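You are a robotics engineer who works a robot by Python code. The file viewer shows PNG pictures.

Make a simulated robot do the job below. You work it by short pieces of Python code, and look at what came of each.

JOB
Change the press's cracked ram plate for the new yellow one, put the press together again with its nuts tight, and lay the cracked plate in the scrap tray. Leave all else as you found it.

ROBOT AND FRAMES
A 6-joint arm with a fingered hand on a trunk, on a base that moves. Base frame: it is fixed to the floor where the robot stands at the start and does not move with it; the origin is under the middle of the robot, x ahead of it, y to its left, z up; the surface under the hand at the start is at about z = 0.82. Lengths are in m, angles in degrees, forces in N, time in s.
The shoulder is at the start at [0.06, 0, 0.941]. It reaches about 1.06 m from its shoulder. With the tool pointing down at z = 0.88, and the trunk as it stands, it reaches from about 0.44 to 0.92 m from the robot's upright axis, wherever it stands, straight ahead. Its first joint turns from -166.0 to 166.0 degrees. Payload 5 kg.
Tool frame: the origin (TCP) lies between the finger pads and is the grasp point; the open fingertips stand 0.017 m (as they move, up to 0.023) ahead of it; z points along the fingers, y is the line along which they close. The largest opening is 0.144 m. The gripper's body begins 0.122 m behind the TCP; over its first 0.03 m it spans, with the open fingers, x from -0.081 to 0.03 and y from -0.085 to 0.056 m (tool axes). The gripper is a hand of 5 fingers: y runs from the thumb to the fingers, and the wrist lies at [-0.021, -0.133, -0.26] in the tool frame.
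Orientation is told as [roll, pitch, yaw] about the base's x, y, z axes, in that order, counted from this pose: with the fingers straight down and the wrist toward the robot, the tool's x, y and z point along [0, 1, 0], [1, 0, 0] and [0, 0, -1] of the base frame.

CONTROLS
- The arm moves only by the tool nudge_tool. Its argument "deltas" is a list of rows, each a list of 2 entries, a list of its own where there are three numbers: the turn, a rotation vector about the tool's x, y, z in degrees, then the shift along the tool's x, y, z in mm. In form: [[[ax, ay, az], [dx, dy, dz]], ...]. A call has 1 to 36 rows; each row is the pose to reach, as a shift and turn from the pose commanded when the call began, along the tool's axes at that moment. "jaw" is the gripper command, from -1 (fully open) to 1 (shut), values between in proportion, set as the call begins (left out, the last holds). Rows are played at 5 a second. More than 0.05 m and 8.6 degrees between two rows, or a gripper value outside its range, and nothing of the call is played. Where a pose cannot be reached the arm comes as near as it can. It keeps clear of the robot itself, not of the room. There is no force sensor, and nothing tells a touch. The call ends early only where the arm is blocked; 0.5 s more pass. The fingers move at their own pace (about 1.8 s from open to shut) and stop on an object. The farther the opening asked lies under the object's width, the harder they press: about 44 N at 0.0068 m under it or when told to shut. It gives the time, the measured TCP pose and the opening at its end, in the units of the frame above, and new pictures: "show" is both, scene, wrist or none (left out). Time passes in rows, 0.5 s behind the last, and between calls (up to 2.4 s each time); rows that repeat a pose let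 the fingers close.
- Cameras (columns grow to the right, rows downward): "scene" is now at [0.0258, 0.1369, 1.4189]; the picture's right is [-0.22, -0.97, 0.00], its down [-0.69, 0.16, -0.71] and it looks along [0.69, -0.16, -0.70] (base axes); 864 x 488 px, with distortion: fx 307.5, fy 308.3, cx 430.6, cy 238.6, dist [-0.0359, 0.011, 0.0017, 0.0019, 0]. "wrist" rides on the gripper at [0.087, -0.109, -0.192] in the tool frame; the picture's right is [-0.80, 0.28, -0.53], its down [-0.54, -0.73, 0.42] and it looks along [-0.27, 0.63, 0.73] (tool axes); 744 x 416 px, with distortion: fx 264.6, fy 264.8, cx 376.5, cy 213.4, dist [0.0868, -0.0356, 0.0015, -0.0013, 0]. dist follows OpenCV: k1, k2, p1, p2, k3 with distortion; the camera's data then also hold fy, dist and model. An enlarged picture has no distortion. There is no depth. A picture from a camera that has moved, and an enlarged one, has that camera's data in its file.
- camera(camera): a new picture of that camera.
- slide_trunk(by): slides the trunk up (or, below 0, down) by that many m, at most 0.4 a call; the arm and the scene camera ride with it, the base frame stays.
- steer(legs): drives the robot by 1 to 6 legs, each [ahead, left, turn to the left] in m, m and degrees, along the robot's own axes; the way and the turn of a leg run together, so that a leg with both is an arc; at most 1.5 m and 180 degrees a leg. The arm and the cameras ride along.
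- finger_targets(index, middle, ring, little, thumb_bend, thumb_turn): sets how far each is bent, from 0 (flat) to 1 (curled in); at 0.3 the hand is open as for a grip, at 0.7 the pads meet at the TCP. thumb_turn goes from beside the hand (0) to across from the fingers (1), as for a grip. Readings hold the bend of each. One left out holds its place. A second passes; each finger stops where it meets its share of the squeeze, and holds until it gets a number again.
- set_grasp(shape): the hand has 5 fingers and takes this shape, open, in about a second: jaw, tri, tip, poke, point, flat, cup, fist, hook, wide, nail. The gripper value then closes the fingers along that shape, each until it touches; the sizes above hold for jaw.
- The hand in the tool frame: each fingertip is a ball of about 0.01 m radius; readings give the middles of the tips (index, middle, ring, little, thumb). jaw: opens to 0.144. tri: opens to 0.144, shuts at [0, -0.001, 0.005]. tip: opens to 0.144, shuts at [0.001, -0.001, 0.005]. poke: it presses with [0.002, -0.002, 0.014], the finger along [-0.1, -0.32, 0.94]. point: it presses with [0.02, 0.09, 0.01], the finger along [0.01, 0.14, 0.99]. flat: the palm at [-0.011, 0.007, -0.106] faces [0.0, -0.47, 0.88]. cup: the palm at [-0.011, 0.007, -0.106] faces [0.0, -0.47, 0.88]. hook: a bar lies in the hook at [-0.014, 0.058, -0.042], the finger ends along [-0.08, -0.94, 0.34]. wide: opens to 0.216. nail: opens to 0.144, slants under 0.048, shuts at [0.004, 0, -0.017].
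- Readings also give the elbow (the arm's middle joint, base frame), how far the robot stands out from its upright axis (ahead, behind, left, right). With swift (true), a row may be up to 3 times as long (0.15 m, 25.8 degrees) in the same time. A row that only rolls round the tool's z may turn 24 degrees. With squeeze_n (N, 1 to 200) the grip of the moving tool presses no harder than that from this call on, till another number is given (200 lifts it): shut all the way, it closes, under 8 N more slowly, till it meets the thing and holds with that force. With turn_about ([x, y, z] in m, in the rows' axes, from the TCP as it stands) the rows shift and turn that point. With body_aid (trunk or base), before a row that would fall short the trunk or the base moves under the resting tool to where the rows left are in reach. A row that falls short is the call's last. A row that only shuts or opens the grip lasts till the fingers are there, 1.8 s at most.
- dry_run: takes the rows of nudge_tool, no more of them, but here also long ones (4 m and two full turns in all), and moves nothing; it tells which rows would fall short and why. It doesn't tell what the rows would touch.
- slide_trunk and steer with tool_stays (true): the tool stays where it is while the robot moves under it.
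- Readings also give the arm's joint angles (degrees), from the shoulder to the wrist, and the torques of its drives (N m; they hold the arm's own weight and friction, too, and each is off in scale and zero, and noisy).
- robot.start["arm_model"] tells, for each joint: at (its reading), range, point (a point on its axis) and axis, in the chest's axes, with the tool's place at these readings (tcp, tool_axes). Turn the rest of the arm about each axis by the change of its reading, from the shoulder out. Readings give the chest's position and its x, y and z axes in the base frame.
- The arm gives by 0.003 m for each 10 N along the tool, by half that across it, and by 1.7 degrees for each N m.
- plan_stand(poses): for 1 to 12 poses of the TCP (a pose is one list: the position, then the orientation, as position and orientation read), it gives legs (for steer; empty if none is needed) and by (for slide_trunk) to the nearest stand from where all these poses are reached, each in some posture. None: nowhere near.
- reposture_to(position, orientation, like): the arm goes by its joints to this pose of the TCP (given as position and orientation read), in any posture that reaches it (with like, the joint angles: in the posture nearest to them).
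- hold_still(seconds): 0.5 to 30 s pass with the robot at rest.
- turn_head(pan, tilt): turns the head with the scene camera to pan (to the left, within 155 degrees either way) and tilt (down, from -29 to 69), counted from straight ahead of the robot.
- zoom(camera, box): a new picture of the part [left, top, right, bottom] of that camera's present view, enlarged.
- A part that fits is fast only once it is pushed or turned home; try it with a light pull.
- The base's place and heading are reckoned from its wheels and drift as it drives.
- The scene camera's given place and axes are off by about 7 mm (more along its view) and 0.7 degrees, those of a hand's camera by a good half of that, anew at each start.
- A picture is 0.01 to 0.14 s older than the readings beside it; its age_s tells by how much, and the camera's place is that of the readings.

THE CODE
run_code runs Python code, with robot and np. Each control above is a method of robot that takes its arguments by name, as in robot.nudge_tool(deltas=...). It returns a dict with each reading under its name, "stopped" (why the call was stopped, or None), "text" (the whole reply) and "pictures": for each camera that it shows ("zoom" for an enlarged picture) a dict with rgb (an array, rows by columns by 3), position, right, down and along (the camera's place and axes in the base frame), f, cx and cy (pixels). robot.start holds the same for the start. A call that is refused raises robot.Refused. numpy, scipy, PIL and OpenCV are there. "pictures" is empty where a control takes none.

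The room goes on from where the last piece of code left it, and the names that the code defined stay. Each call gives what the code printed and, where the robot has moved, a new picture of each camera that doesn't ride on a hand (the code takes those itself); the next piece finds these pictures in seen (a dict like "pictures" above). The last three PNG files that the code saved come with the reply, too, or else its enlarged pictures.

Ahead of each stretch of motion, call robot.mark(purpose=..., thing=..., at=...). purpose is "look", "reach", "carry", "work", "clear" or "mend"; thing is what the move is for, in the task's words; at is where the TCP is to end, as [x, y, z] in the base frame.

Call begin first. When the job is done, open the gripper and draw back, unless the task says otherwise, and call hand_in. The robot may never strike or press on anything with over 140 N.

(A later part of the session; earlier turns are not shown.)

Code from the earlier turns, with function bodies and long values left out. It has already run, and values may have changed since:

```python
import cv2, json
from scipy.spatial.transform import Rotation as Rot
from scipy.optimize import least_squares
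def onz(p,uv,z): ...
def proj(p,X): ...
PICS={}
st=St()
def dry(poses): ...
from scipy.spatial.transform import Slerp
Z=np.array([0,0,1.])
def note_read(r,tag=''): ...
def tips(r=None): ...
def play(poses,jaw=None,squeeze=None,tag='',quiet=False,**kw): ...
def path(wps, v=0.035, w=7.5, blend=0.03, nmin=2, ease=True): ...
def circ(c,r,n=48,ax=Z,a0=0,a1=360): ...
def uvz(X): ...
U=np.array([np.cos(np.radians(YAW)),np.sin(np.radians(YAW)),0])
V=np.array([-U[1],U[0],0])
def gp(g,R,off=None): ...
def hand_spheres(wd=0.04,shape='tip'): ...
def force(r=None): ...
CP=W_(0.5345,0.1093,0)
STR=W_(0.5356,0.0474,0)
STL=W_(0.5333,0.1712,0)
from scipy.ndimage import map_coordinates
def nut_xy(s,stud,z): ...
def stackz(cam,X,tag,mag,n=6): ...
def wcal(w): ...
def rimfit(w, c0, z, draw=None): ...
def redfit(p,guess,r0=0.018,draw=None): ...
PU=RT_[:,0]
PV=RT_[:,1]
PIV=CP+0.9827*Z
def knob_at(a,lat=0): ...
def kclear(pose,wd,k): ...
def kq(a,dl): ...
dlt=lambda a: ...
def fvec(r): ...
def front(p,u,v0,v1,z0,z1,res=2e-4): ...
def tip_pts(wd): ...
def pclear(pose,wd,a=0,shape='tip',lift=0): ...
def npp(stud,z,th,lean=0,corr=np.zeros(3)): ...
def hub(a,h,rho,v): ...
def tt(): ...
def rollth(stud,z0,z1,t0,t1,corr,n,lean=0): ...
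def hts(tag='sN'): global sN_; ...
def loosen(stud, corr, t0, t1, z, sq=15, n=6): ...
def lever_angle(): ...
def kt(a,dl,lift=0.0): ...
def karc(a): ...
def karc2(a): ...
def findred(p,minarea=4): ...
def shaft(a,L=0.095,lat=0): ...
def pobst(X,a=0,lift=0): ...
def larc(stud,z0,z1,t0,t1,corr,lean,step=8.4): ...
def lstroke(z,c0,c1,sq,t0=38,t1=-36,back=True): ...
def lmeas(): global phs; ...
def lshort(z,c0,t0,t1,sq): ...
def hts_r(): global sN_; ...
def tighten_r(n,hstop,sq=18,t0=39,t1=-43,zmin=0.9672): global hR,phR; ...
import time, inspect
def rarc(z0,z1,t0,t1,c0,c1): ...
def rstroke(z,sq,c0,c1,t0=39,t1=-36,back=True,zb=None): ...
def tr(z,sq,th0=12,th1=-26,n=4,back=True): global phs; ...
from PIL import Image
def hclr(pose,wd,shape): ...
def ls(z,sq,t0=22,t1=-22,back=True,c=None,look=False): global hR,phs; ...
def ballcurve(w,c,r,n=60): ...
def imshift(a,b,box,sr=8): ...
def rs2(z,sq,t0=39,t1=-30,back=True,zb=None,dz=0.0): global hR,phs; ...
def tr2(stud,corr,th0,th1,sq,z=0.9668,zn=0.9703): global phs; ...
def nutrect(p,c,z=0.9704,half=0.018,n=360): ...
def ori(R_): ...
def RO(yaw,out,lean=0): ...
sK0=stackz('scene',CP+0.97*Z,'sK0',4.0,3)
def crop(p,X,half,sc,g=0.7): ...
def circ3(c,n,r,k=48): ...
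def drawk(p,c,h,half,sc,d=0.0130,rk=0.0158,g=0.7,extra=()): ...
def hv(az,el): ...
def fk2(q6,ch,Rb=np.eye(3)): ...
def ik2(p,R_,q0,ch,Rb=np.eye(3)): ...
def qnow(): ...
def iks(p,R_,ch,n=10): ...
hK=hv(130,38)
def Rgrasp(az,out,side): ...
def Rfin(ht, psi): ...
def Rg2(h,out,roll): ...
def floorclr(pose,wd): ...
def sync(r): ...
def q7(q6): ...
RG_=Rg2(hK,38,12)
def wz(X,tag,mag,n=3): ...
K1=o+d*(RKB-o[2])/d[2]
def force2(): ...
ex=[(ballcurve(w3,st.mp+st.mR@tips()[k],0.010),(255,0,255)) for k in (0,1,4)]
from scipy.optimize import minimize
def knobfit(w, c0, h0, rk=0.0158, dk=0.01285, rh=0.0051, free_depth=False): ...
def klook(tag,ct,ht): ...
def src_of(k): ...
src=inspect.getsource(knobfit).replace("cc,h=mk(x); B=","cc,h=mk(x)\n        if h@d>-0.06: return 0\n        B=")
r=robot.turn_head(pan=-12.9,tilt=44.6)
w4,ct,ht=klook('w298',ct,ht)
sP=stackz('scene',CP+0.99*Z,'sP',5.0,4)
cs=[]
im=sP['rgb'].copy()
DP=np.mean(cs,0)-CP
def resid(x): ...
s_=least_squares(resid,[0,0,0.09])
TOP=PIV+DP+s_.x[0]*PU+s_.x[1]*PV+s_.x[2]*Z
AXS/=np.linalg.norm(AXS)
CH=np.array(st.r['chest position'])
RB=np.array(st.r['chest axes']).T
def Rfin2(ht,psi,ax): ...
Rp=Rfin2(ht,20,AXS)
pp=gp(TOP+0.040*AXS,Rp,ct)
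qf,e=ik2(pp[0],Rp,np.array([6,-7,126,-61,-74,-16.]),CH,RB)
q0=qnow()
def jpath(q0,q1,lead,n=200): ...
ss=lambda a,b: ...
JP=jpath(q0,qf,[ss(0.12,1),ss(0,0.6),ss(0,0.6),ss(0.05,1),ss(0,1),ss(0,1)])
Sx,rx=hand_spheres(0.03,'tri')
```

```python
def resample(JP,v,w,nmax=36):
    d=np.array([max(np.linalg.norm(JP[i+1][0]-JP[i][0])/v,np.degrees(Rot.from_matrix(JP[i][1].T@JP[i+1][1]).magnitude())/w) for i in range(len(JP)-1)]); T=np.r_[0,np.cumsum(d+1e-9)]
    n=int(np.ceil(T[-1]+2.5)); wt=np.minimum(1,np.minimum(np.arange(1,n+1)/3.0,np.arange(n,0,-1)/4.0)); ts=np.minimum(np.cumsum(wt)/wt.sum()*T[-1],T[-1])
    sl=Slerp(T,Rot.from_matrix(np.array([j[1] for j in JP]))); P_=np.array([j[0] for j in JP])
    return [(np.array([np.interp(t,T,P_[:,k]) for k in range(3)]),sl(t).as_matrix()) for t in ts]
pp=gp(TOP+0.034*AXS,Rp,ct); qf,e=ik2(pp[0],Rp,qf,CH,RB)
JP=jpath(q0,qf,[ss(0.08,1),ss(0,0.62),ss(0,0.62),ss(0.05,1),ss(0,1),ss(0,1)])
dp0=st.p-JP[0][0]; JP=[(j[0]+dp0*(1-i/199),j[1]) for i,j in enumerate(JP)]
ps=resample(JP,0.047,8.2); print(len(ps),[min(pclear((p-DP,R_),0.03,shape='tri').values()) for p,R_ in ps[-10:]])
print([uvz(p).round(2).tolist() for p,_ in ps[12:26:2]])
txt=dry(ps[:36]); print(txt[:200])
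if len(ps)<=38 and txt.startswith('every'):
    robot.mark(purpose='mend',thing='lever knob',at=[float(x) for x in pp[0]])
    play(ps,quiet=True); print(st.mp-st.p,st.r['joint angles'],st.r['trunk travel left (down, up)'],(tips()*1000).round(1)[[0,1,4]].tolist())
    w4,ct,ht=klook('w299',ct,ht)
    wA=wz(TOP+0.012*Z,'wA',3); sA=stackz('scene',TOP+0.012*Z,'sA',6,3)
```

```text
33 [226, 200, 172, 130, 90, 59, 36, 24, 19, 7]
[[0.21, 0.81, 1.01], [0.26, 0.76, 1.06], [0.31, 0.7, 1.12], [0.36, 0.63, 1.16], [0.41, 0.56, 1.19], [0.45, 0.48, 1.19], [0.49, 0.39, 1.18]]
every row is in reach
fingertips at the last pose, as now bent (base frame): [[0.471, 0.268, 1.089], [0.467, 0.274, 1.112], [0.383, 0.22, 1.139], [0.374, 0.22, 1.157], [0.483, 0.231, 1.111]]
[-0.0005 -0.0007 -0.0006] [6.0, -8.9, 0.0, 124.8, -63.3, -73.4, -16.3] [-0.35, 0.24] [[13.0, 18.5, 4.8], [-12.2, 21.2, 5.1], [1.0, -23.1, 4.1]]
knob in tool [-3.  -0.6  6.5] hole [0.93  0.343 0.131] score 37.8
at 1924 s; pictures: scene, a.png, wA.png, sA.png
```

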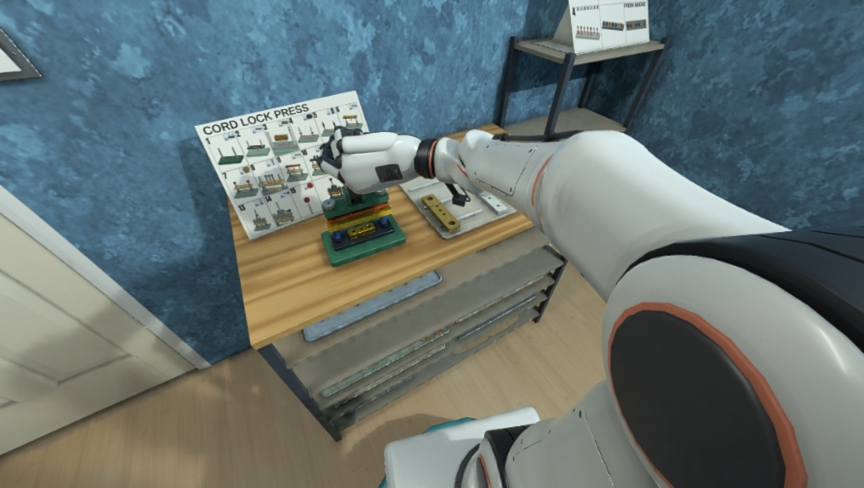

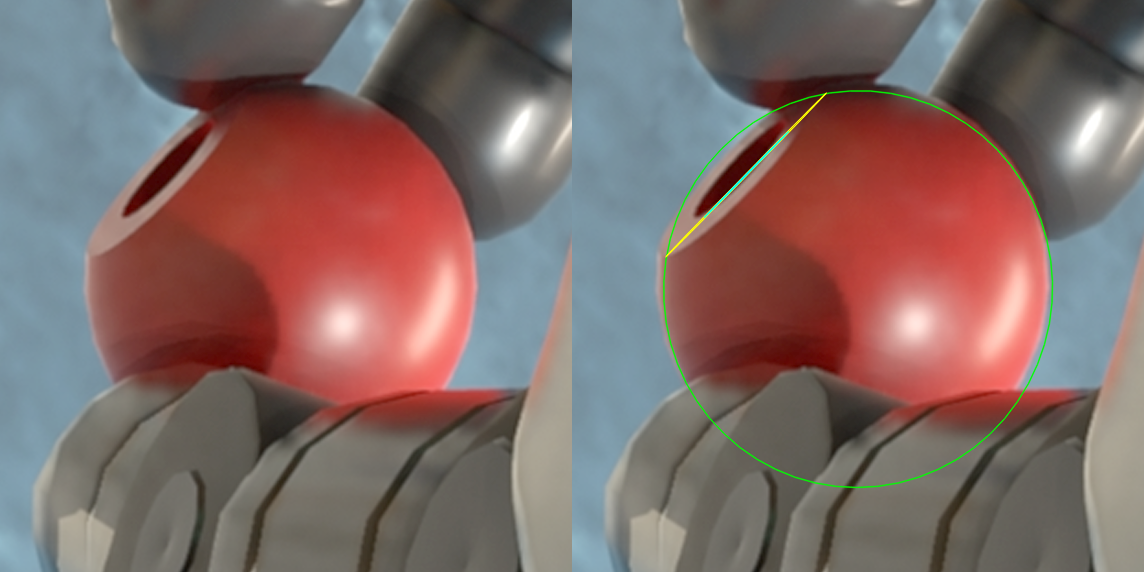

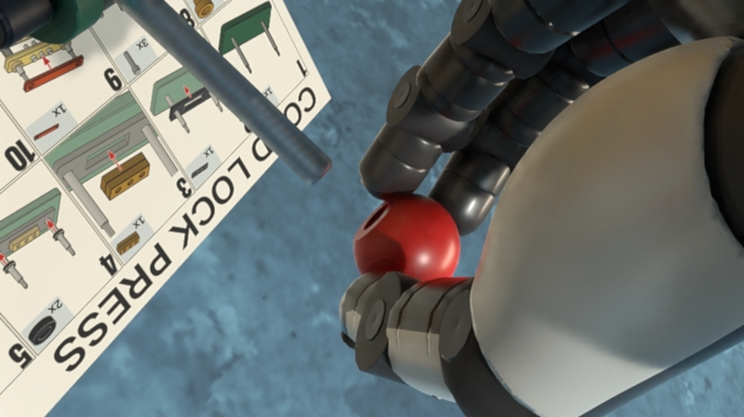

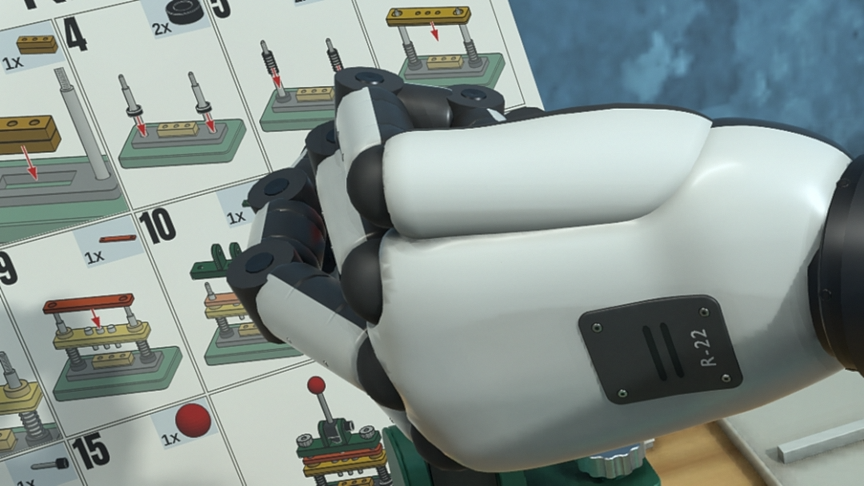

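```python
def knobfit2(w,c0,h0,rk=0.0158,dk=0.01285,rh=0.0051,rng_=8):
    g=cv2.GaussianBlur(w['rgb'].astype(np.float32),(0,0),0.9)
    gm=np.sqrt(np.sqrt(sum(cv2.Sobel(g[...,k],cv2.CV_32F,1,0)**2+cv2.Sobel(g[...,k],cv2.CV_32F,0,1)**2 for k in range(3))))
    d=c0-w['position']; d/=np.linalg.norm(d); e1=np.cross(h0,d); e1/=np.linalg.norm(e1); e2=np.cross(h0,e1); b2=np.cross(d,e1)
    def mk(x):
        h=h0+np.radians(x[0])*e1+np.radians(x[1])*e2; h/=np.linalg.norm(h); return c0+1e-3*(x[2]*e1+x[3]*b2),h
    def sm(X): uv=proj(w,X); return map_coordinates(gm,[uv[:,1],uv[:,0]],order=1,mode='nearest').mean()
    def sb(x):
        cc,h=mk(x); B=ballcurve(w,cc,rk,80); return sm(B[(B-cc)@h<dk-0.0003])
    def sc(x):
        cc,h=mk(x)
        if h@d>-0.06: return 0
        return -(2*sb(x)+sm(circ3(cc+dk*h,h,rh,40))+0.8*sm(circ3(cc+dk*h,h,np.sqrt(rk**2-dk**2),60)))
    _,i0,j0=max((sb([0,0,i,j]),i,j) for i in np.arange(-2.5,2.6,0.25) for j in np.arange(-2.5,2.6,0.25))
    b=min((sc([i,j,i0,j0]),i,j) for i in np.arange(-rng_,rng_+.1,1.) for j in np.arange(-rng_,rng_+.1,1.))
    x0=np.array([b[1],b[2],i0,j0]); r=minimize(sc,x0,method='Nelder-Mead',options=dict(initial_simplex=np.vstack([x0,x0+np.diag([1,1,.2,.2])]),maxiter=250))
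    cc,h=mk(r.x); return cc,h,-r.fun
ct=np.array([-0.0012,-0.0002,0.007]); ht=np.array([0.976,0.215,-0.015])
w=wz(st.mp+st.mR@ct,'w299',5); c,h,s_=knobfit2(w,st.mp+st.mR@ct,st.mR@ht); ct,ht=st.mR.T@(c-st.mp),st.mR.T@h; print(ct*1000,ht,s_)
Image.fromarray(drawk(w,c,h,130,2.2,d=0.01285,rk=0.0158)).save('a.png')
wf=wcal(robot.camera(camera='wrist')['pictures']['wrist']); im=cv2.resize(wf['rgb'],None,fx=2,fy=2,interpolation=cv2.INTER_CUBIC)
for X in [circ(g+DP+0.9704*Z,0.0135,40) for g in (STL,STR)]+[circ(TOP,0.0045,30),circ(CP+DP+0.995*Z,0.0045,30)]:
    cv2.polylines(im,[np.round((proj(wf,X)*2+0.5)*8).astype(np.int32)],True,(255,0,0),1,cv2.LINE_AA,3)
Image.fromarray(im).save('b.png'); print(wf['position'],uvz(wf['position']-CP))
```

```text
[-2.2643  0.0051  6.4371] [0.9733 0.2296 0.0059] 46.948055267333984
[0.3333 0.0634 1.046 ] [-0.1948 -0.1412  1.046 ]
at 1924 s; pictures: w299.png, a.png, b.png
```

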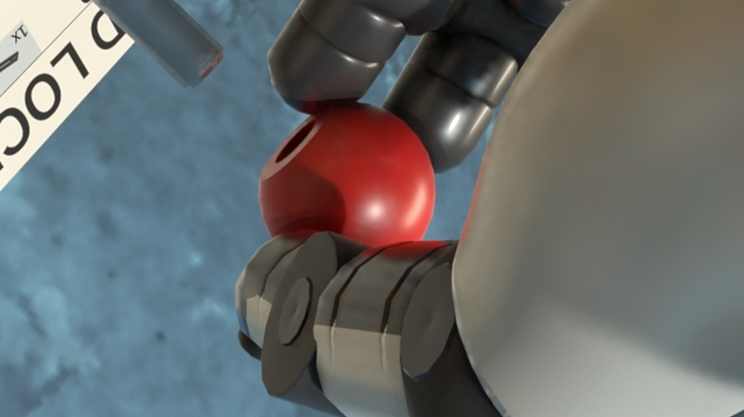

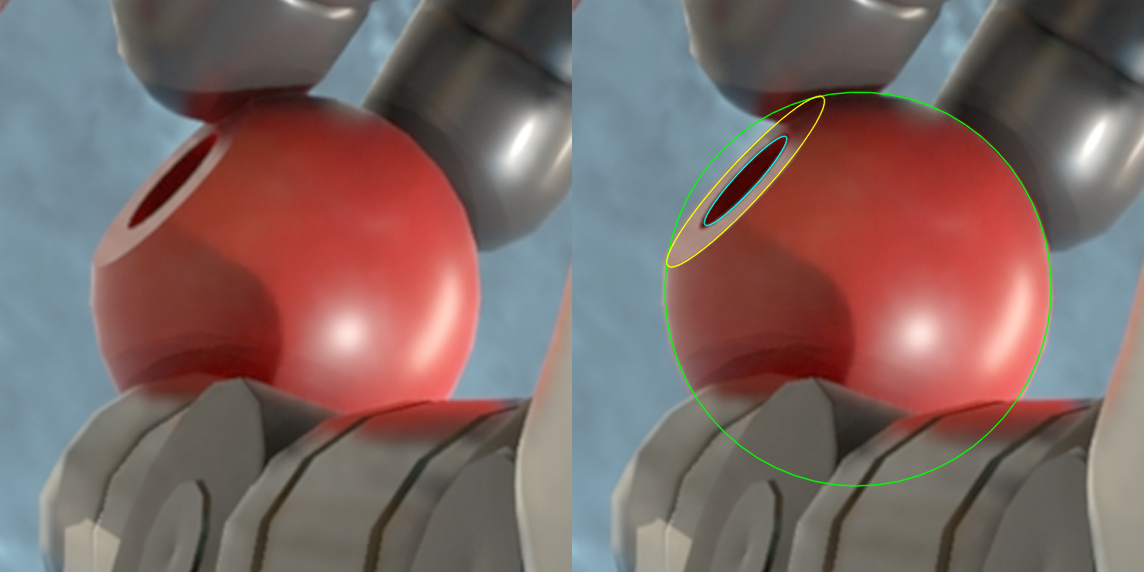

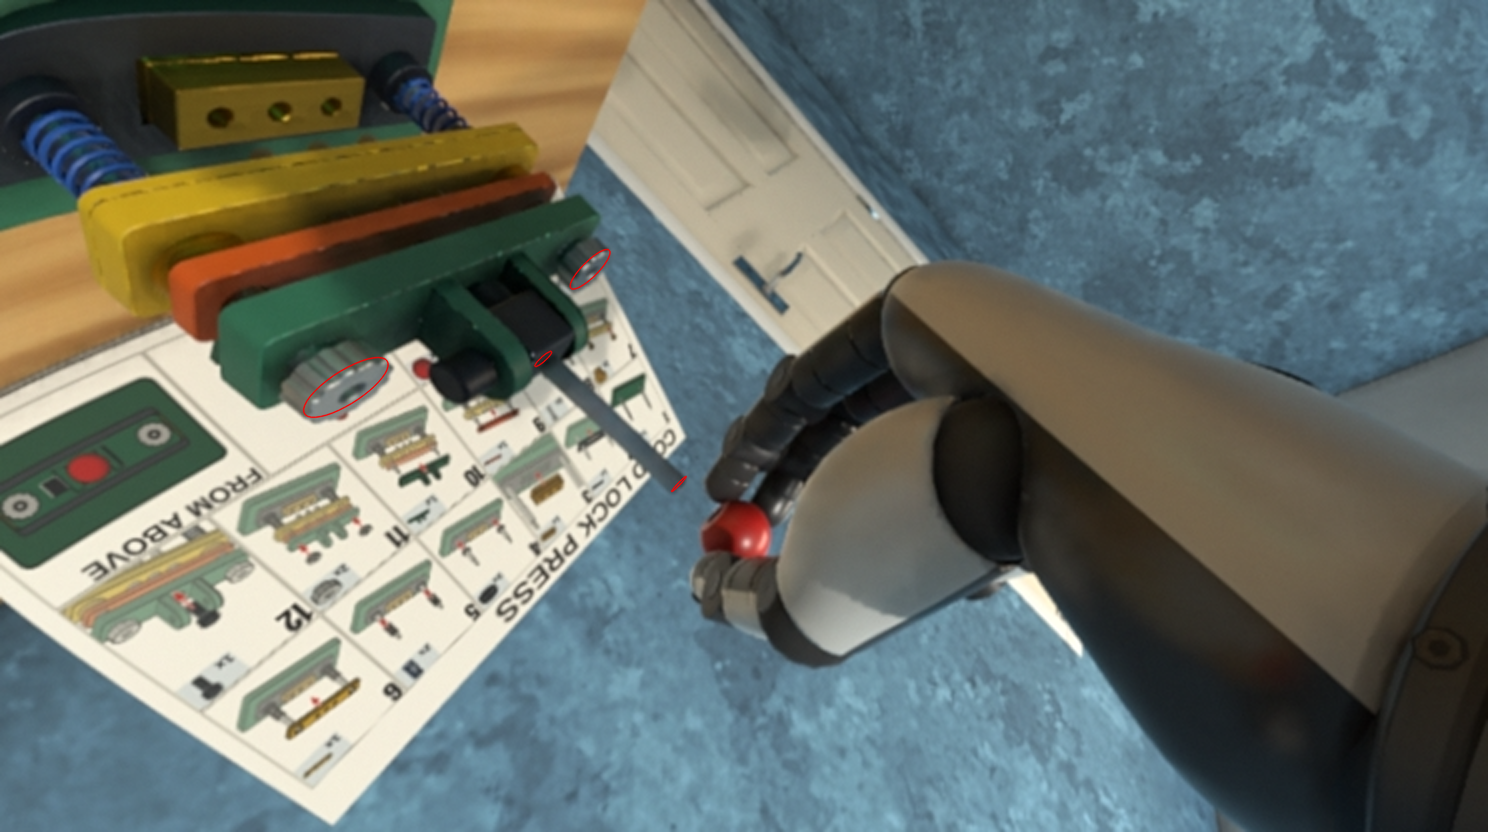

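```python
def gmap(w,s=0.9):
    g=cv2.GaussianBlur(w['rgb'].astype(np.float32),(0,0),s); return np.sqrt(np.sqrt(sum(cv2.Sobel(g[...,k],cv2.CV_32F,1,0)**2+cv2.Sobel(g[...,k],cv2.CV_32F,0,1)**2 for k in range(3))))
def fitshift(w,c0,curves,R=3.0,step=0.25):
    gm=gmap(w); d=c0-w['position']; d/=np.linalg.norm(d); e1=np.cross(d,Z); e1/=np.linalg.norm(e1); e2=np.cross(d,e1); UV=[proj(w,X) for X in curves]
    p0_=proj(w,c0)[0]; J1=proj(w,c0+1e-3*e1)[0]-p0_; J2=proj(w,c0+1e-3*e2)[0]-p0_
    def sc(x): return -sum(map_coordinates(gm,[(uv+x[0]*J1+x[1]*J2)[:,1],(uv+x[0]*J1+x[1]*J2)[:,0]],order=1,mode='nearest').mean() for uv in UV)
    b=min((sc([i,j]),i,j) for i in np.arange(-R,R+.01,step) for j in np.arange(-R,R+.01,step)); x0=np.array(b[1:])
    x=minimize(sc,x0,method='Nelder-Mead',options=dict(initial_simplex=np.vstack([x0,x0+np.eye(2)*0.15]))).x; return 1e-3*(x[0]*e1+x[1]*e2)
def knurl(c,ph):
    a=np.radians(np.arange(0,360,2.)); r=0.0135+0.00055*np.cos(12*(a-np.radians(ph))); return c+r[:,None]*(np.outer(np.cos(a),U)-np.outer(np.sin(a),V))
def shaftcurves(w,top,ax,l0=0.001,l1=0.03,r=0.0045):
    d=top-w['position']; e=np.cross(ax,d); e/=np.linalg.norm(e); t=np.linspace(l0,l1,40)[:,None]; dd=np.cross(e,ax)
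    a=np.linspace(0,np.pi,30)[:,None]; sg=1 if d@ax<0 else -1; dd=dd*np.sign(dd@d)
    return [top-t*ax+r*e,top-t*ax-r*e,top+0.004*(np.cos(a)*e+sg*np.sin(a)*dd)]
def ov(w,c,curves,half=70,sc=3):
    im,M=crop(w,c,half,sc,0.7)
    for X in curves: cv2.polylines(im,[np.round((proj(w,X)@M[:,:2].T+M[:,2])*8).astype(np.int32)],False,(255,0,0),1,cv2.LINE_AA,3)
    return im
# die holes from the two head-camera stands
def dres(x):
    out=[]
    for k,(a_,b_) in enumerate((((428,377),(423,440)),((464.5,363.5),(460.5,428.5)),((501,350.5),(497,417)))):
        X=CP+x[0]*PU+(x[1]+(1-k)*x[3])*PV+x[2]*Z; out+=list(proj(sK0,X)[0]-a_)+list(proj(sP,X+DP)[0]-b_)
    return out
sd_=least_squares(dres,[0,0,0.87,0.02]); print(sd_.x*1000,np.round(sd_.fun,1))
zD=least_squares(lambda x:dres([0,0,x[0],x[1]]),[0.87,0.02]).x; print(zD)
def press_obs(tag):
    obs=[]; ims=[]
    for nm,X,mk in [('R',STR+DP+0.9704*Z,lambda w,X:[knurl(X,22),circ(X,0.00475,40)]),('L',STL+DP+0.9704*Z,lambda w,X:[knurl(X,6),circ(X,0.00475,40)]),('T',TOP,lambda w,X:shaftcurves(w,X,AXS)),('D',CP+DP+zD[0]*Z,lambda w,X:[circ(X+k*zD[1]*PV,0.0032,30) for k in (-1,0,1)])]:
        w=wz(X,tag+nm,6,2); dl=fitshift(w,X,mk(w,X)); obs.append((X,X+dl,w['position'])); ims.append(ov(w,X+dl,mk(w,X+dl),half=200 if nm in'RD' else 120,sc=1.2 if nm in 'RD' else 2)); print(nm,(uvz(dl)*1000).round(2))
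    Image.fromarray(np.vstack([np.hstack(ims[:2]),np.hstack(ims[2:])])).save('a.png'); return obs
def solve_obs(obs,sr=0.3):
    o=obs[0][2]
    def f(x):
        Rm=ex(np.radians(x[3:])); out=[]
        for X,Y,_ in obs:
            Xn=o+Rm@(X-o)+x[:3]*1e-3; d=(Y-o)/np.linalg.norm(Y-o); out+=list(np.cross(d,Xn-o)/0.0003)
        return np.r_[out,x[3:]/sr,x[:3]/4]
    s=least_squares(f,np.zeros(6)); x=s.x; Cv=np.linalg.inv(s.jac.T@s.jac); Rm=ex(np.radians(x[3:])); T=o+Rm@(TOP-o)+x[:3]*1e-3; dv=(TOP-o)/np.linalg.norm(TOP-o)
    print('x',x.round(2),'res',s.fun[:-6].round(1),'top shift',(uvz(T-TOP)*1000).round(2),'along view %.2f sd %.2f'%((T-TOP)@dv*1000,np.sqrt(dv@Cv[:3,:3]@dv)))
    return T,Rm
obs=press_obs('wB'); T1,Rm1=solve_obs(obs); solve_obs(obs[:3]); None
```

```text
[ -1.625    1.1159 867.0414  19.8661] [-0.1 -0.4 -0.1  0.1  0.1  0.  -0.  -0.  -0.3  0.2  0.4  0.1]
[0.8654 0.02  ]
R [ 0.93 -0.19  2.14]
L [ 0.98 -0.22  1.97]
T [ 0.06 -0.42  1.79]
D [1.57 0.36 1.97]
x [ 1.2   0.45  1.57  0.03 -0.11  0.04] res [ 0.1  0.2  0.6  0.3 -0.1  0.2 -0.   0.1 -0.4 -0.4  0.  -0.3] top shift [1.14 0.21 1.93] along view 1.25 sd 0.67
x [ 0.93  0.36  1.76 -0.04 -0.14  0.  ] res [ 0.   0.1  0.2 -0.1  0.1  0.1  0.1 -0.  -0.3] top shift [0.93 0.11 1.95] along view 1.03 sd 0.73
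at 1924 s; pictures: wBT.png, wBD.png, a.png
```

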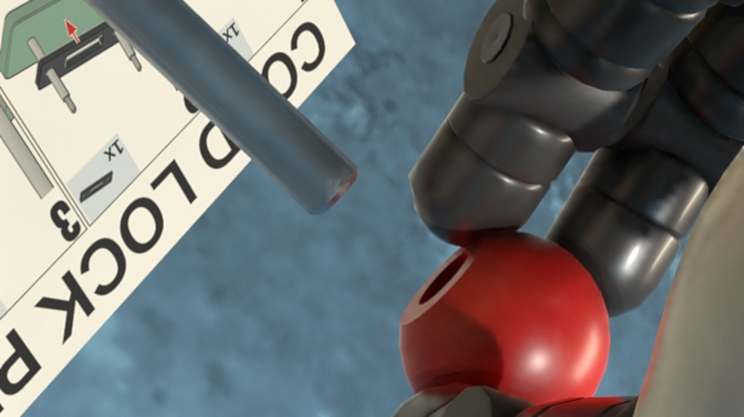

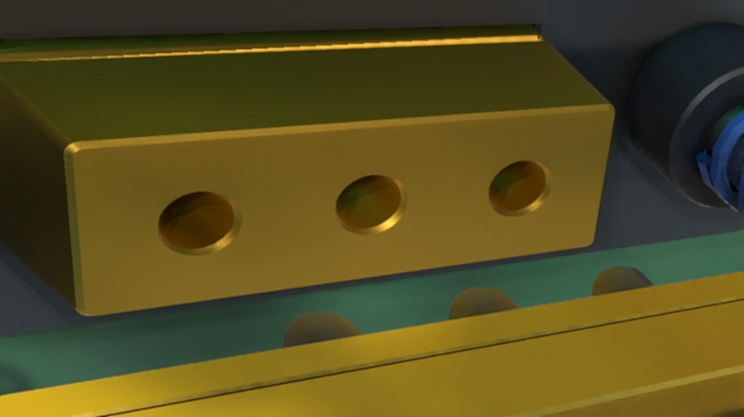

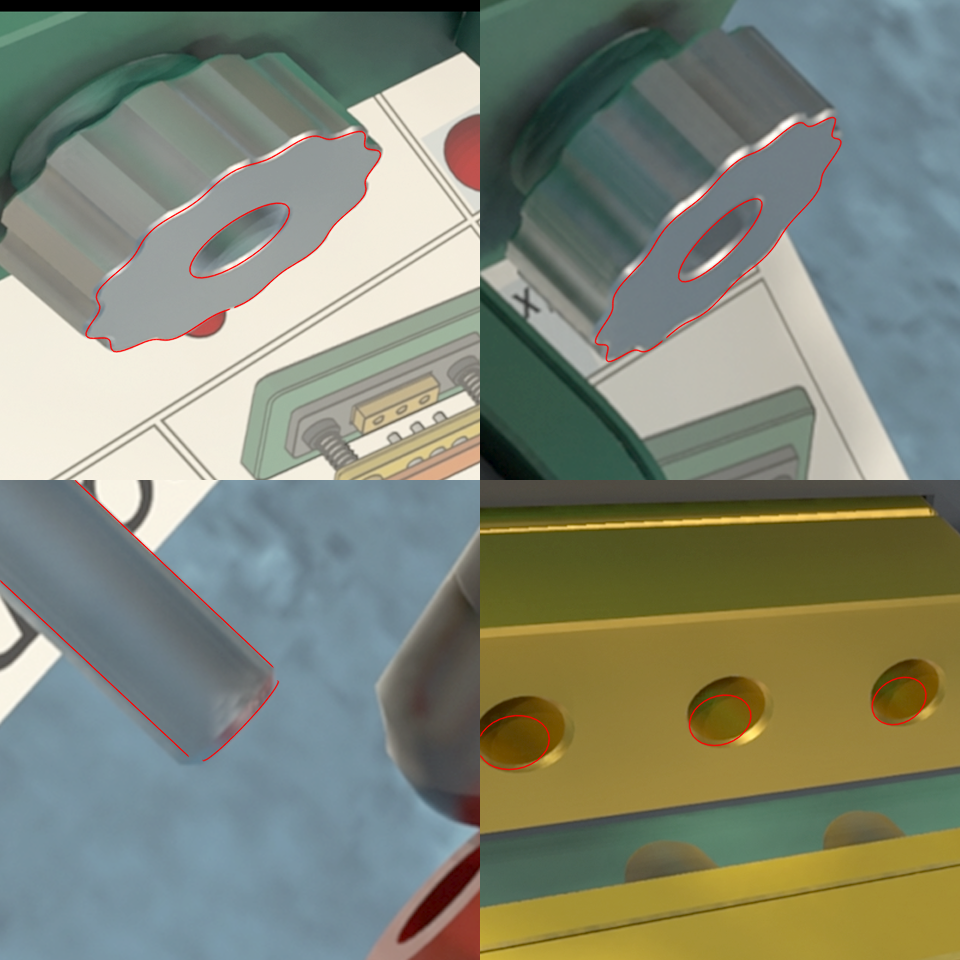

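```python
def ballfit(w,c0,h,r0=0.0158):
    g=cv2.GaussianBlur(w['rgb'].astype(np.float32),(0,0),0.7); o=w['position']; d=c0-o; D_=np.linalg.norm(d); d/=D_; e1=np.cross(d,Z); e1/=np.linalg.norm(e1); e2=np.cross(d,e1); out=[]
    for a in np.radians(np.arange(0,360,3.)):
        e=np.cos(a)*e1+np.sin(a)*e2
        if (e@h)*r0>0.0115: continue
        rr=np.arange(r0-0.0009,r0+0.0009,0.00002); uv=proj(w,c0+rr[:,None]*e); pr=np.array([map_coordinates(g[...,k],[uv[:,1],uv[:,0]],order=3) for k in range(3)])
        gr=np.linalg.norm(np.gradient(pr,axis=1),axis=0); k=np.argmax(gr); out.append((a,rr[k],gr[k],*pr[:,-1]))
    out=np.array(out); m=out[:,2]>np.percentile(out[:,2],35)
    s=least_squares(lambda x:(out[m,1]-(x[0]*np.cos(out[m,0])+x[1]*np.sin(out[m,0])+x[2]))*1e3,[0,0,r0],loss='cauchy',f_scale=0.05,x_scale=1e-3)
    x=s.x; ang=np.arctan(x[2]/D_); dd=d*D_+x[0]*e1+x[1]*e2; dd/=np.linalg.norm(dd); return o,dd,ang,(np.abs(s.fun)<0.08).sum(),m.sum()
w=wz(st.mp+st.mR@ct,'w300',6,5); o,dd,ang,n1,n2=ballfit(w,st.mp+st.mR@ct,st.mR@ht); print('inliers',n1,n2,'r at assumed dist',np.sin(ang)*np.linalg.norm(st.mp+st.mR@ct-o))
for rk in (0.0155,0.0158,0.01593,0.016):
    c_=st.mR.T@(o+dd*rk/np.sin(ang)-st.mp); print(rk,(c_*1000).round(1),[round(np.linalg.norm(t-c_)*1000,1) for t in np.array([[12.4,18.6,5.4],[-12.2,21.2,5.4],[0.3,-23.7,4.4]])*1e-3])
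# the same measure on the floor pictures, where the knob's height was known
for nm,K_ in (('w293',K1),('w295',np.array([-0.3094,0.7805,0.016]))):
    w_=wcal(PICS[nm]); o_,d_,_=redfit(w_,K_); c_=o_+d_*(0.016-o_[2])/d_[2]; o_,d_,an_,n1,n2=ballfit(w_,c_,hK); print(nm,n1,n2,'ang',an_,'r',np.sin(an_)*(0.016-o_[2])/d_[2],'z if r=16',(o_+d_*0.016/np.sin(an_)).round(4))
wT_=wz(T1,'w301',6,3)
for r_ in (0.0048,0.0049,0.005,0.0051,0.0052):
    dl=fitshift(wT_,T1,shaftcurves(wT_,T1,AXS,r=r_),R=1.5); gm=gmap(wT_); print(r_,(uvz(dl)*1000).round(2),round(sum(map_coordinates(gm,proj(wT_,X+dl).T[::-1],order=1).mean() for X in shaftcurves(wT_,T1,AXS,r=r_)[:2]),2))
```

```text
inliers 44 60 r at assumed dist 0.015762623524177767
0.0155 [-1.  -2.   3.1] [np.float64(24.7), np.float64(25.9), np.float64(21.8)]
0.0158 [-2.6  0.2  6.9] [np.float64(23.8), np.float64(23.2), np.float64(24.2)]
0.01593 [-3.3  1.1  8.6] [np.float64(23.7), np.float64(22.2), np.float64(25.4)]
0.016 [-3.7  1.6  9.4] [np.float64(23.7), np.float64(21.7), np.float64(26.1)]
w293 35 62 ang 0.03709097296976639 r 0.015669772551504216 z if r=16 [-0.3101  0.782   0.0077]
w295 55 60 ang 0.06509616724401471 r 0.015918518887092985 z if r=16 [-0.3099  0.7798  0.015 ]
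0.0048 [ 0.14 -0.19  0.04] 26.86
0.0049 [ 0.15 -0.22  0.04] 30.41
0.005 [ 0.17 -0.23  0.01] 31.14
0.0051 [ 0.18 -0.26  0.03] 28.87
0.0052 [ 0.25 -0.35  0.02] 25.29
at 1924 s; pictures: w300.png, w301.png
```

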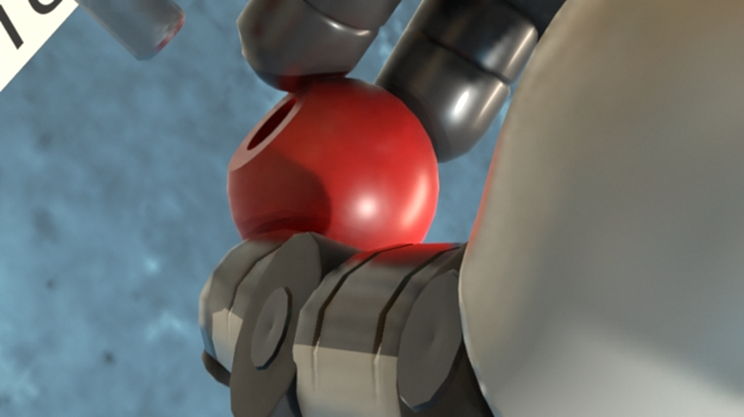

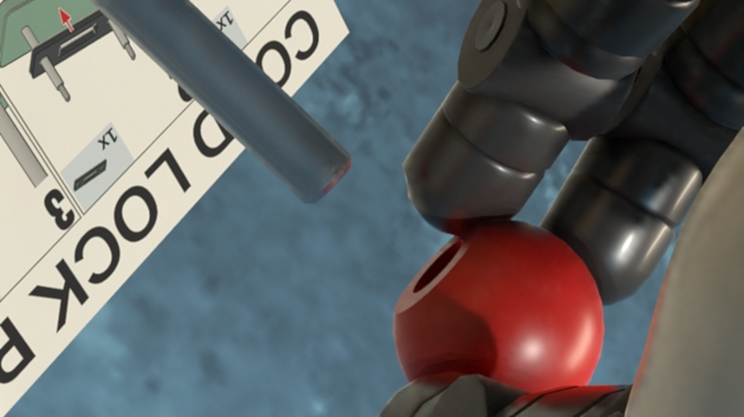

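```python
ct=np.array([-0.0028,0.0005,0.0075]); DK=0.0130
def press_obs2(tag):
    obs=[]
    for nm,X,mk in [('R',STR+DP+0.9704*Z,lambda w,X:[knurl(X,22),circ(X,0.00475,40)]),('L',STL+DP+0.9704*Z,lambda w,X:[knurl(X,6),circ(X,0.00475,40)]),('D',CP+DP+0.8654*Z,lambda w,X:[circ(X+k*0.02*PV,0.004,30) for k in (-1,0,1)])]:
        w=wz(X,tag+nm,6,2); X0=X+OFFW; dl=fitshift(w,X0,mk(w,X0),R=2.5); obs.append((X,X0+dl,w['position']))
    return obs
OFFW=np.array([0.001,0.0005,0.002])
def kmeasure(tag,top_seen=True):
    global ct,ht,T2
    o_=press_obs2(tag); o=o_[0][2]
    def f(x):
        Rm=ex(np.radians(x[3:])); out=[]
        for X,Y,_ in o_: d=(Y-o)/np.linalg.norm(Y-o); out+=list(np.cross(d,o+Rm@(X-o)+x[:3]*1e-3-o)/0.0003)
        return np.r_[out,x[3:]/0.3,(x[:3]-OFFW*1e3)/2]
    x=least_squares(f,np.zeros(6)).x; Tp=o+ex(np.radians(x[3:]))@(TOP-o)+x[:3]*1e-3
    w=wz(st.mp+st.mR@(ct+0.012*ht),tag,6,4)
    c,h,s_=knobfit2(w,st.mp+st.mR@ct,st.mR@ht,rk=0.01585,dk=DK,rh=0.00515,rng_=6); ct,ht=st.mR.T@(c-st.mp),st.mR.T@h
    mouth=c+DK*h; l0=max(0.001,(Tp-mouth)@AXS+0.003)
    cv_=shaftcurves(w,Tp,AXS,l0=l0,l1=l0+0.018,r=0.005); cv_=cv_[1:2]*2+cv_[:1]+(cv_[2:] if top_seen else [])
    dl=fitshift(w,Tp,cv_,R=2.0)
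    if not top_seen: dl=dl-AXS*(dl@AXS)
    T2=Tp+dl; dv=T2-o; dv-=AXS*(dv@AXS); dv/=np.linalg.norm(dv); el=np.cross(AXS,dv); e=mouth-T2
    print('pnp top shift',(uvz(Tp-TOP)*1000).round(1),'seen',(uvz(dl)*1000).round(1),'| knob',(ct*1000).round(1),ht.round(3),'sc %.0f'%s_)
    print('  mouth - top: depth %.2f lateral %.2f up %.2f | tilt depth %.1f lat %.1f | centre z %.4f'%(e@dv*1000,e@el*1000,e@AXS*1000,np.degrees(-h@dv),np.degrees(-h@el),c[2]-(Tp-TOP)[2]),'cmd err',(uvz(st.mp-st.p)*1000).round(1),(tips()*1000).round(1)[[0,1,4]].tolist(),force())
    Image.fromarray(drawk(w,c+0.006*h,h,170,1.7,d=DK,rk=0.01585)[:, :578]).save('b.png')
    im=ov(w,c+0.008*h,[ballcurve(w,c,0.01585),circ3(mouth,h,0.00515)]+[X+dl for X in cv_],half=170,sc=1.7)
    Image.fromarray(np.hstack([crop(w,c+0.008*h,170,1.7)[0],im])).save('a.png'); return e,dv,el
T2=T1+0.00017*U-0.00023*V
Rp=Rfin2(ht,20,AXS); err=st.mp-st.p
pp=gp(T2+(DK+0.003)*AXS-err,Rp,ct)
play(path([pp],v=0.007)+[pp],quiet=True)
e_,dv,el=kmeasure('w302')
```

```text
pnp top shift [ 2.1 -0.2  1.3] seen [-0.1  0.2 -0. ] | knob [-2.2 -0.2  8.2] [0.973 0.227 0.042] sc 47
  mouth - top: depth -0.74 lateral 0.07 up 4.16 | tilt depth -1.8 lat 1.0 | centre z 1.0900 cmd err [-1.9 -0.2  0.2] [[12.6, 19.7, 6.4], [-11.7, 20.3, 3.6], [0.2, -24.0, 3.9]] F uvz [ 0.2 -0.3 -0.8] M [ 0.8  -1.18 -0.48]
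at 1926 s; pictures: scene, w302.png, b.png, a.png
```

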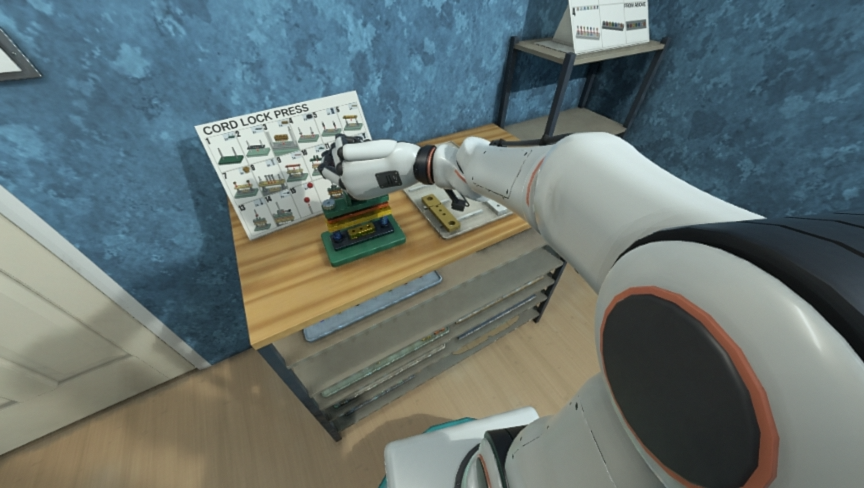

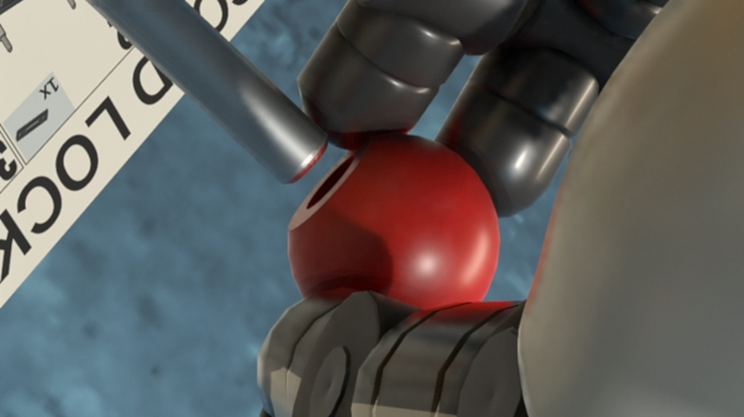

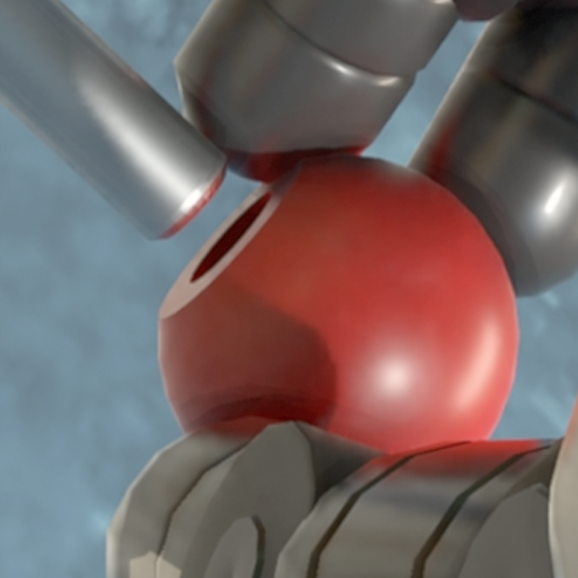

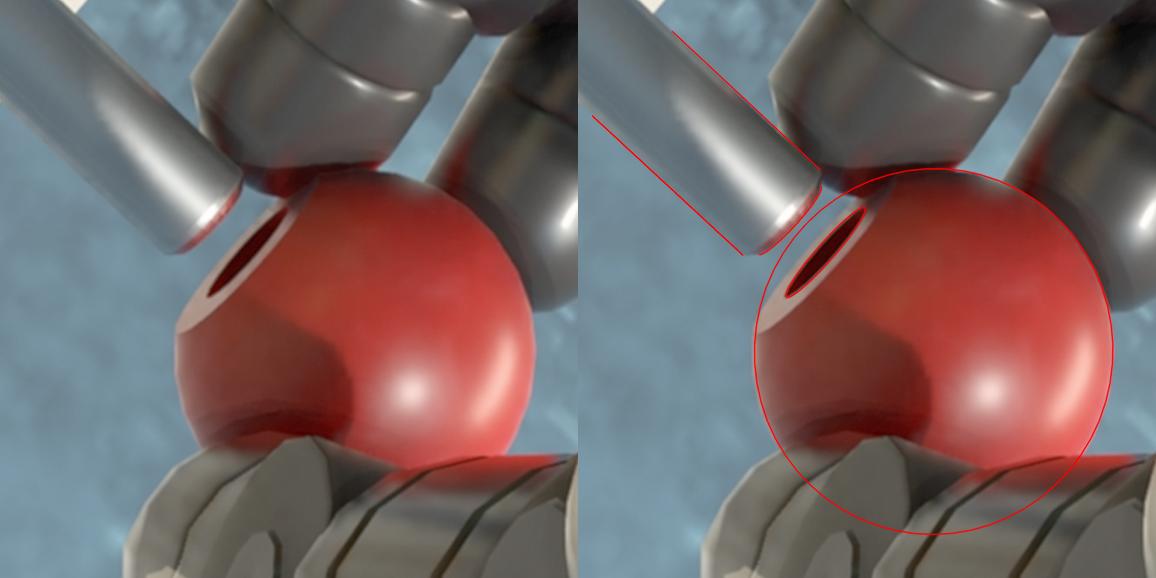

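```python
F0=force()
tgt=st.p+0.0006*dv-0.008*AXS
robot.mark(purpose='work',thing='lever knob',at=[float(x) for x in tgt-0.008*AXS])
p_a=st.p.copy()
play([(p_a+0.0006*dv*min(1,2*t)-0.008*AXS*t,st.R) for t in (0.2,0.45,0.7,0.9,1.0)],quiet=True)
e_,dv,el=kmeasure('w303',top_seen=False)
```

```text
pnp top shift [ 1.9 -0.9  0.6] seen [2.7 2.6 0. ] | knob [-1.8  0.7  7.8] [0.976 0.214 0.026] sc 38
  mouth - top: depth -3.00 lateral 0.17 up -5.07 | tilt depth -0.8 lat 1.1 | centre z 1.0808 cmd err [-1.1 -0.7 -1. ] [[12.6, 19.7, 6.4], [-11.7, 20.3, 3.6], [0.2, -24.0, 3.9]] F uvz [ 1.9 -0.3 -1.6] M [ 0.82 -1.21 -0.41]
at 1928 s; pictures: scene, w303.png, b.png, a.png
```

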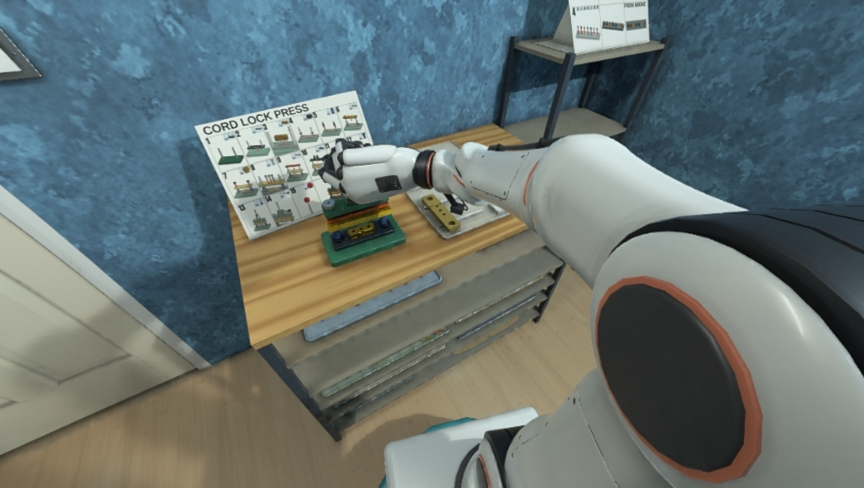

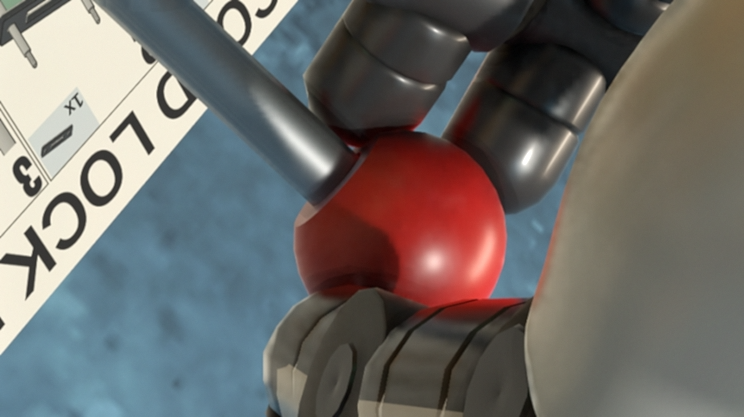

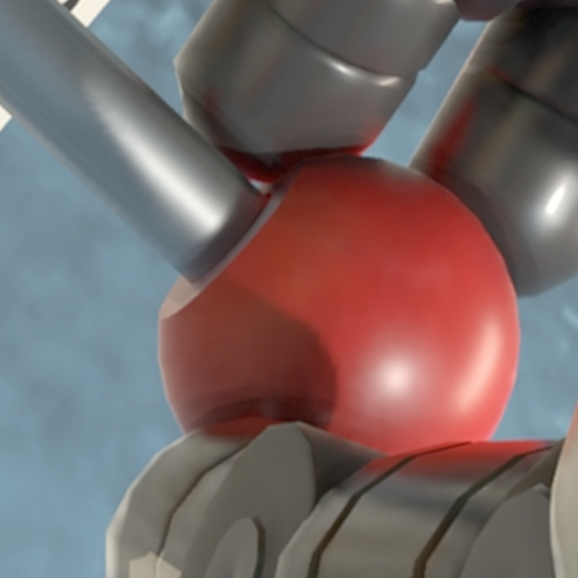

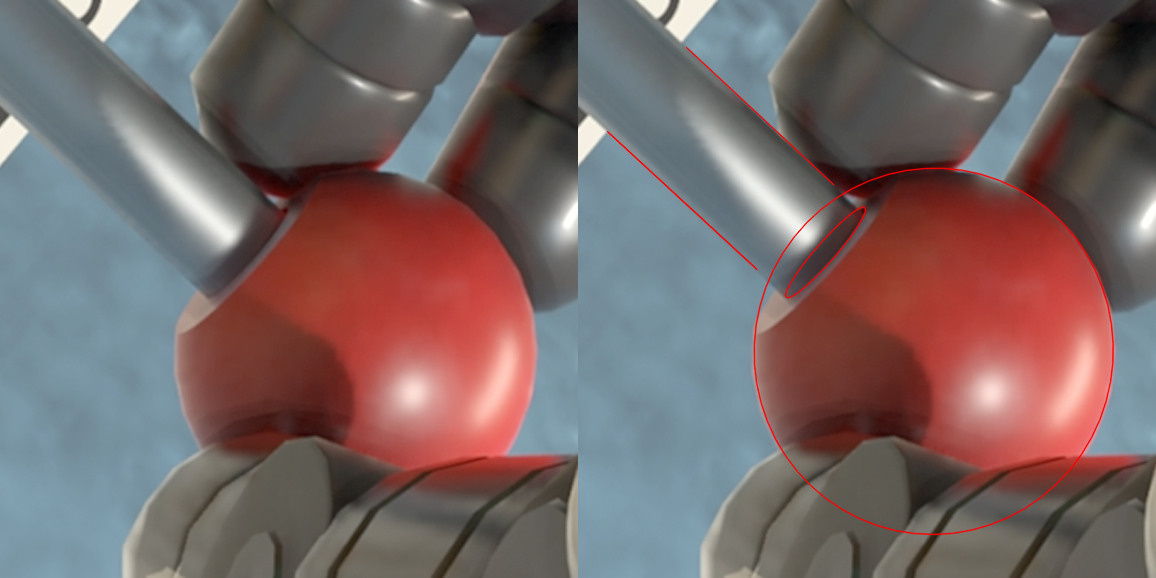

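```python
p_a=st.p.copy()
play([(p_a-0.0075*AXS*t,st.R) for t in (0.2,0.45,0.7,0.9,1.0)],jaw=1,squeeze=12,quiet=True)
e_,dv,el=kmeasure('w304',top_seen=False)
```

```text
pnp top shift [ 1.6 -0.7  2. ] seen [3.1 2.1 0. ] | knob [-3.8 -0.2  7.5] [0.973 0.23  0.022] sc 39
  mouth - top: depth -2.22 lateral -0.36 up -10.54 | tilt depth -1.1 lat 0.3 | centre z 1.0753 cmd err [ 0.3 -0.7  0.2] [[12.7, 17.3, 5.2], [-14.0, 19.9, 3.7], [-0.2, -23.3, 4.2]] F uvz [ 2.9  1.  -0.1] M [ 0.82 -1.34 -0.67]
at 1929 s; pictures: scene, w304.png, b.png, a.png
```

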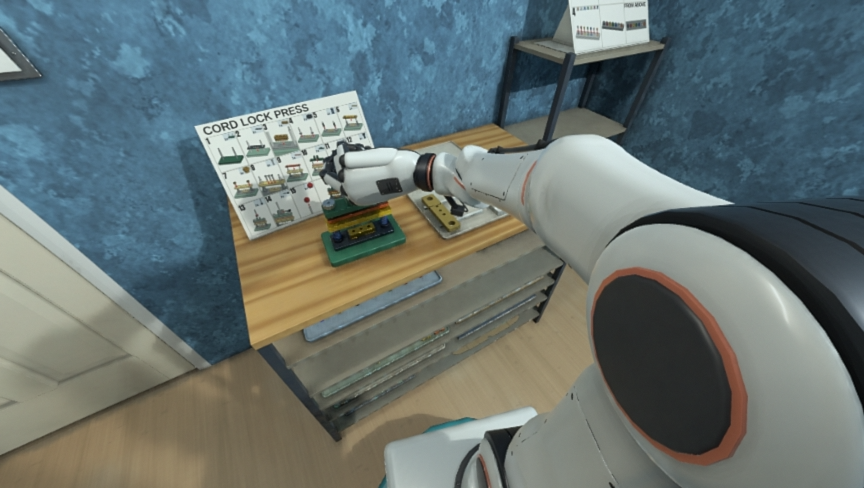

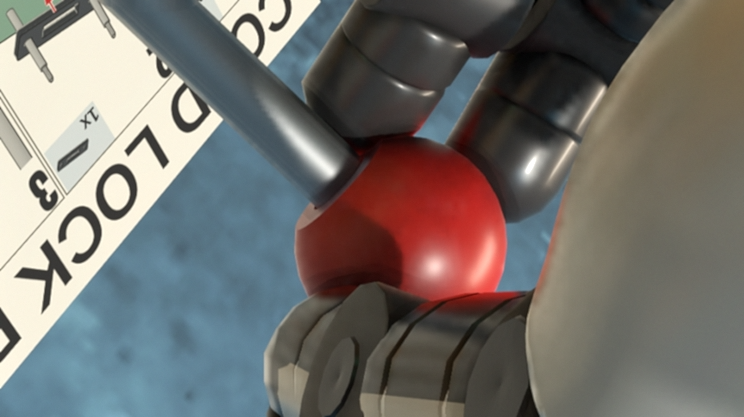

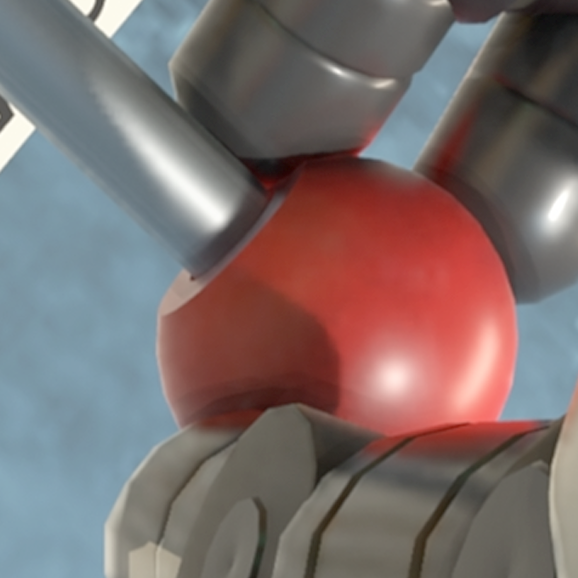

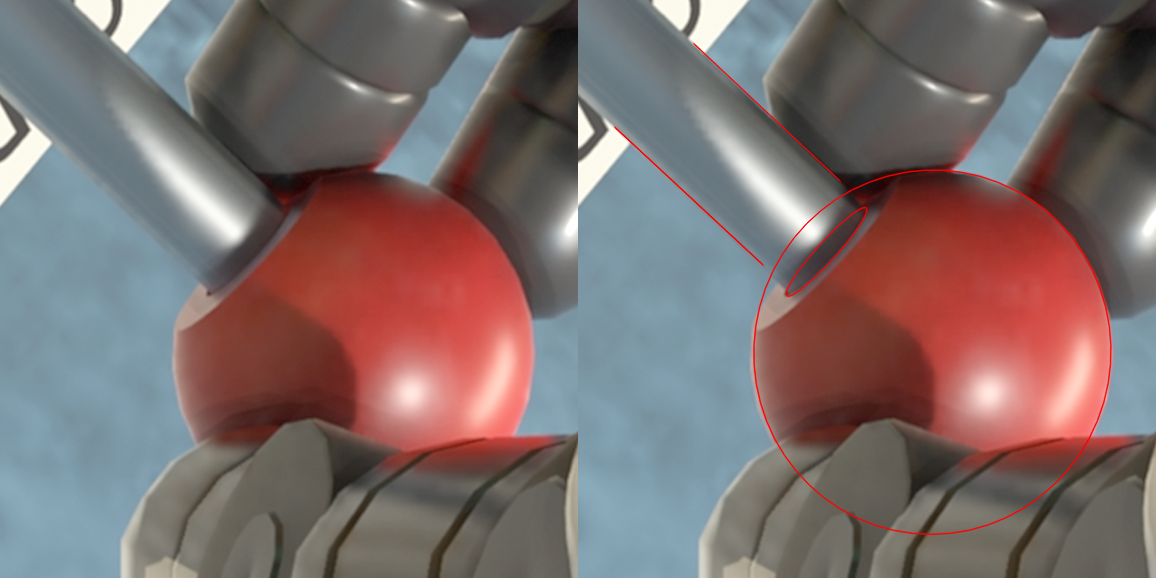

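```python
p_a=st.p.copy()
play([(p_a-0.005*AXS*t,st.R) for t in (0.25,0.55,0.85,1.0)],quiet=True)
e_,dv,el=kmeasure('w305',top_seen=False)
```

```text
pnp top shift [ 1.5 -0.3  1. ] seen [3.3 2.5 0. ] | knob [-3.2  0.8  7.2] [ 0.979  0.202 -0.017] sc 37
  mouth - top: depth -2.93 lateral -0.26 up -12.12 | tilt depth 1.6 lat 0.6 | centre z 1.0738 cmd err [ 0.6 -0.6  3.4] [[11.7, 17.1, 4.3], [-14.0, 19.9, 3.7], [-1.1, -22.7, 4.8]] F uvz [2.5 0.4 9.5] M [ 0.79 -0.99 -0.37]
at 1930 s; pictures: scene, w305.png, b.png, a.png
```

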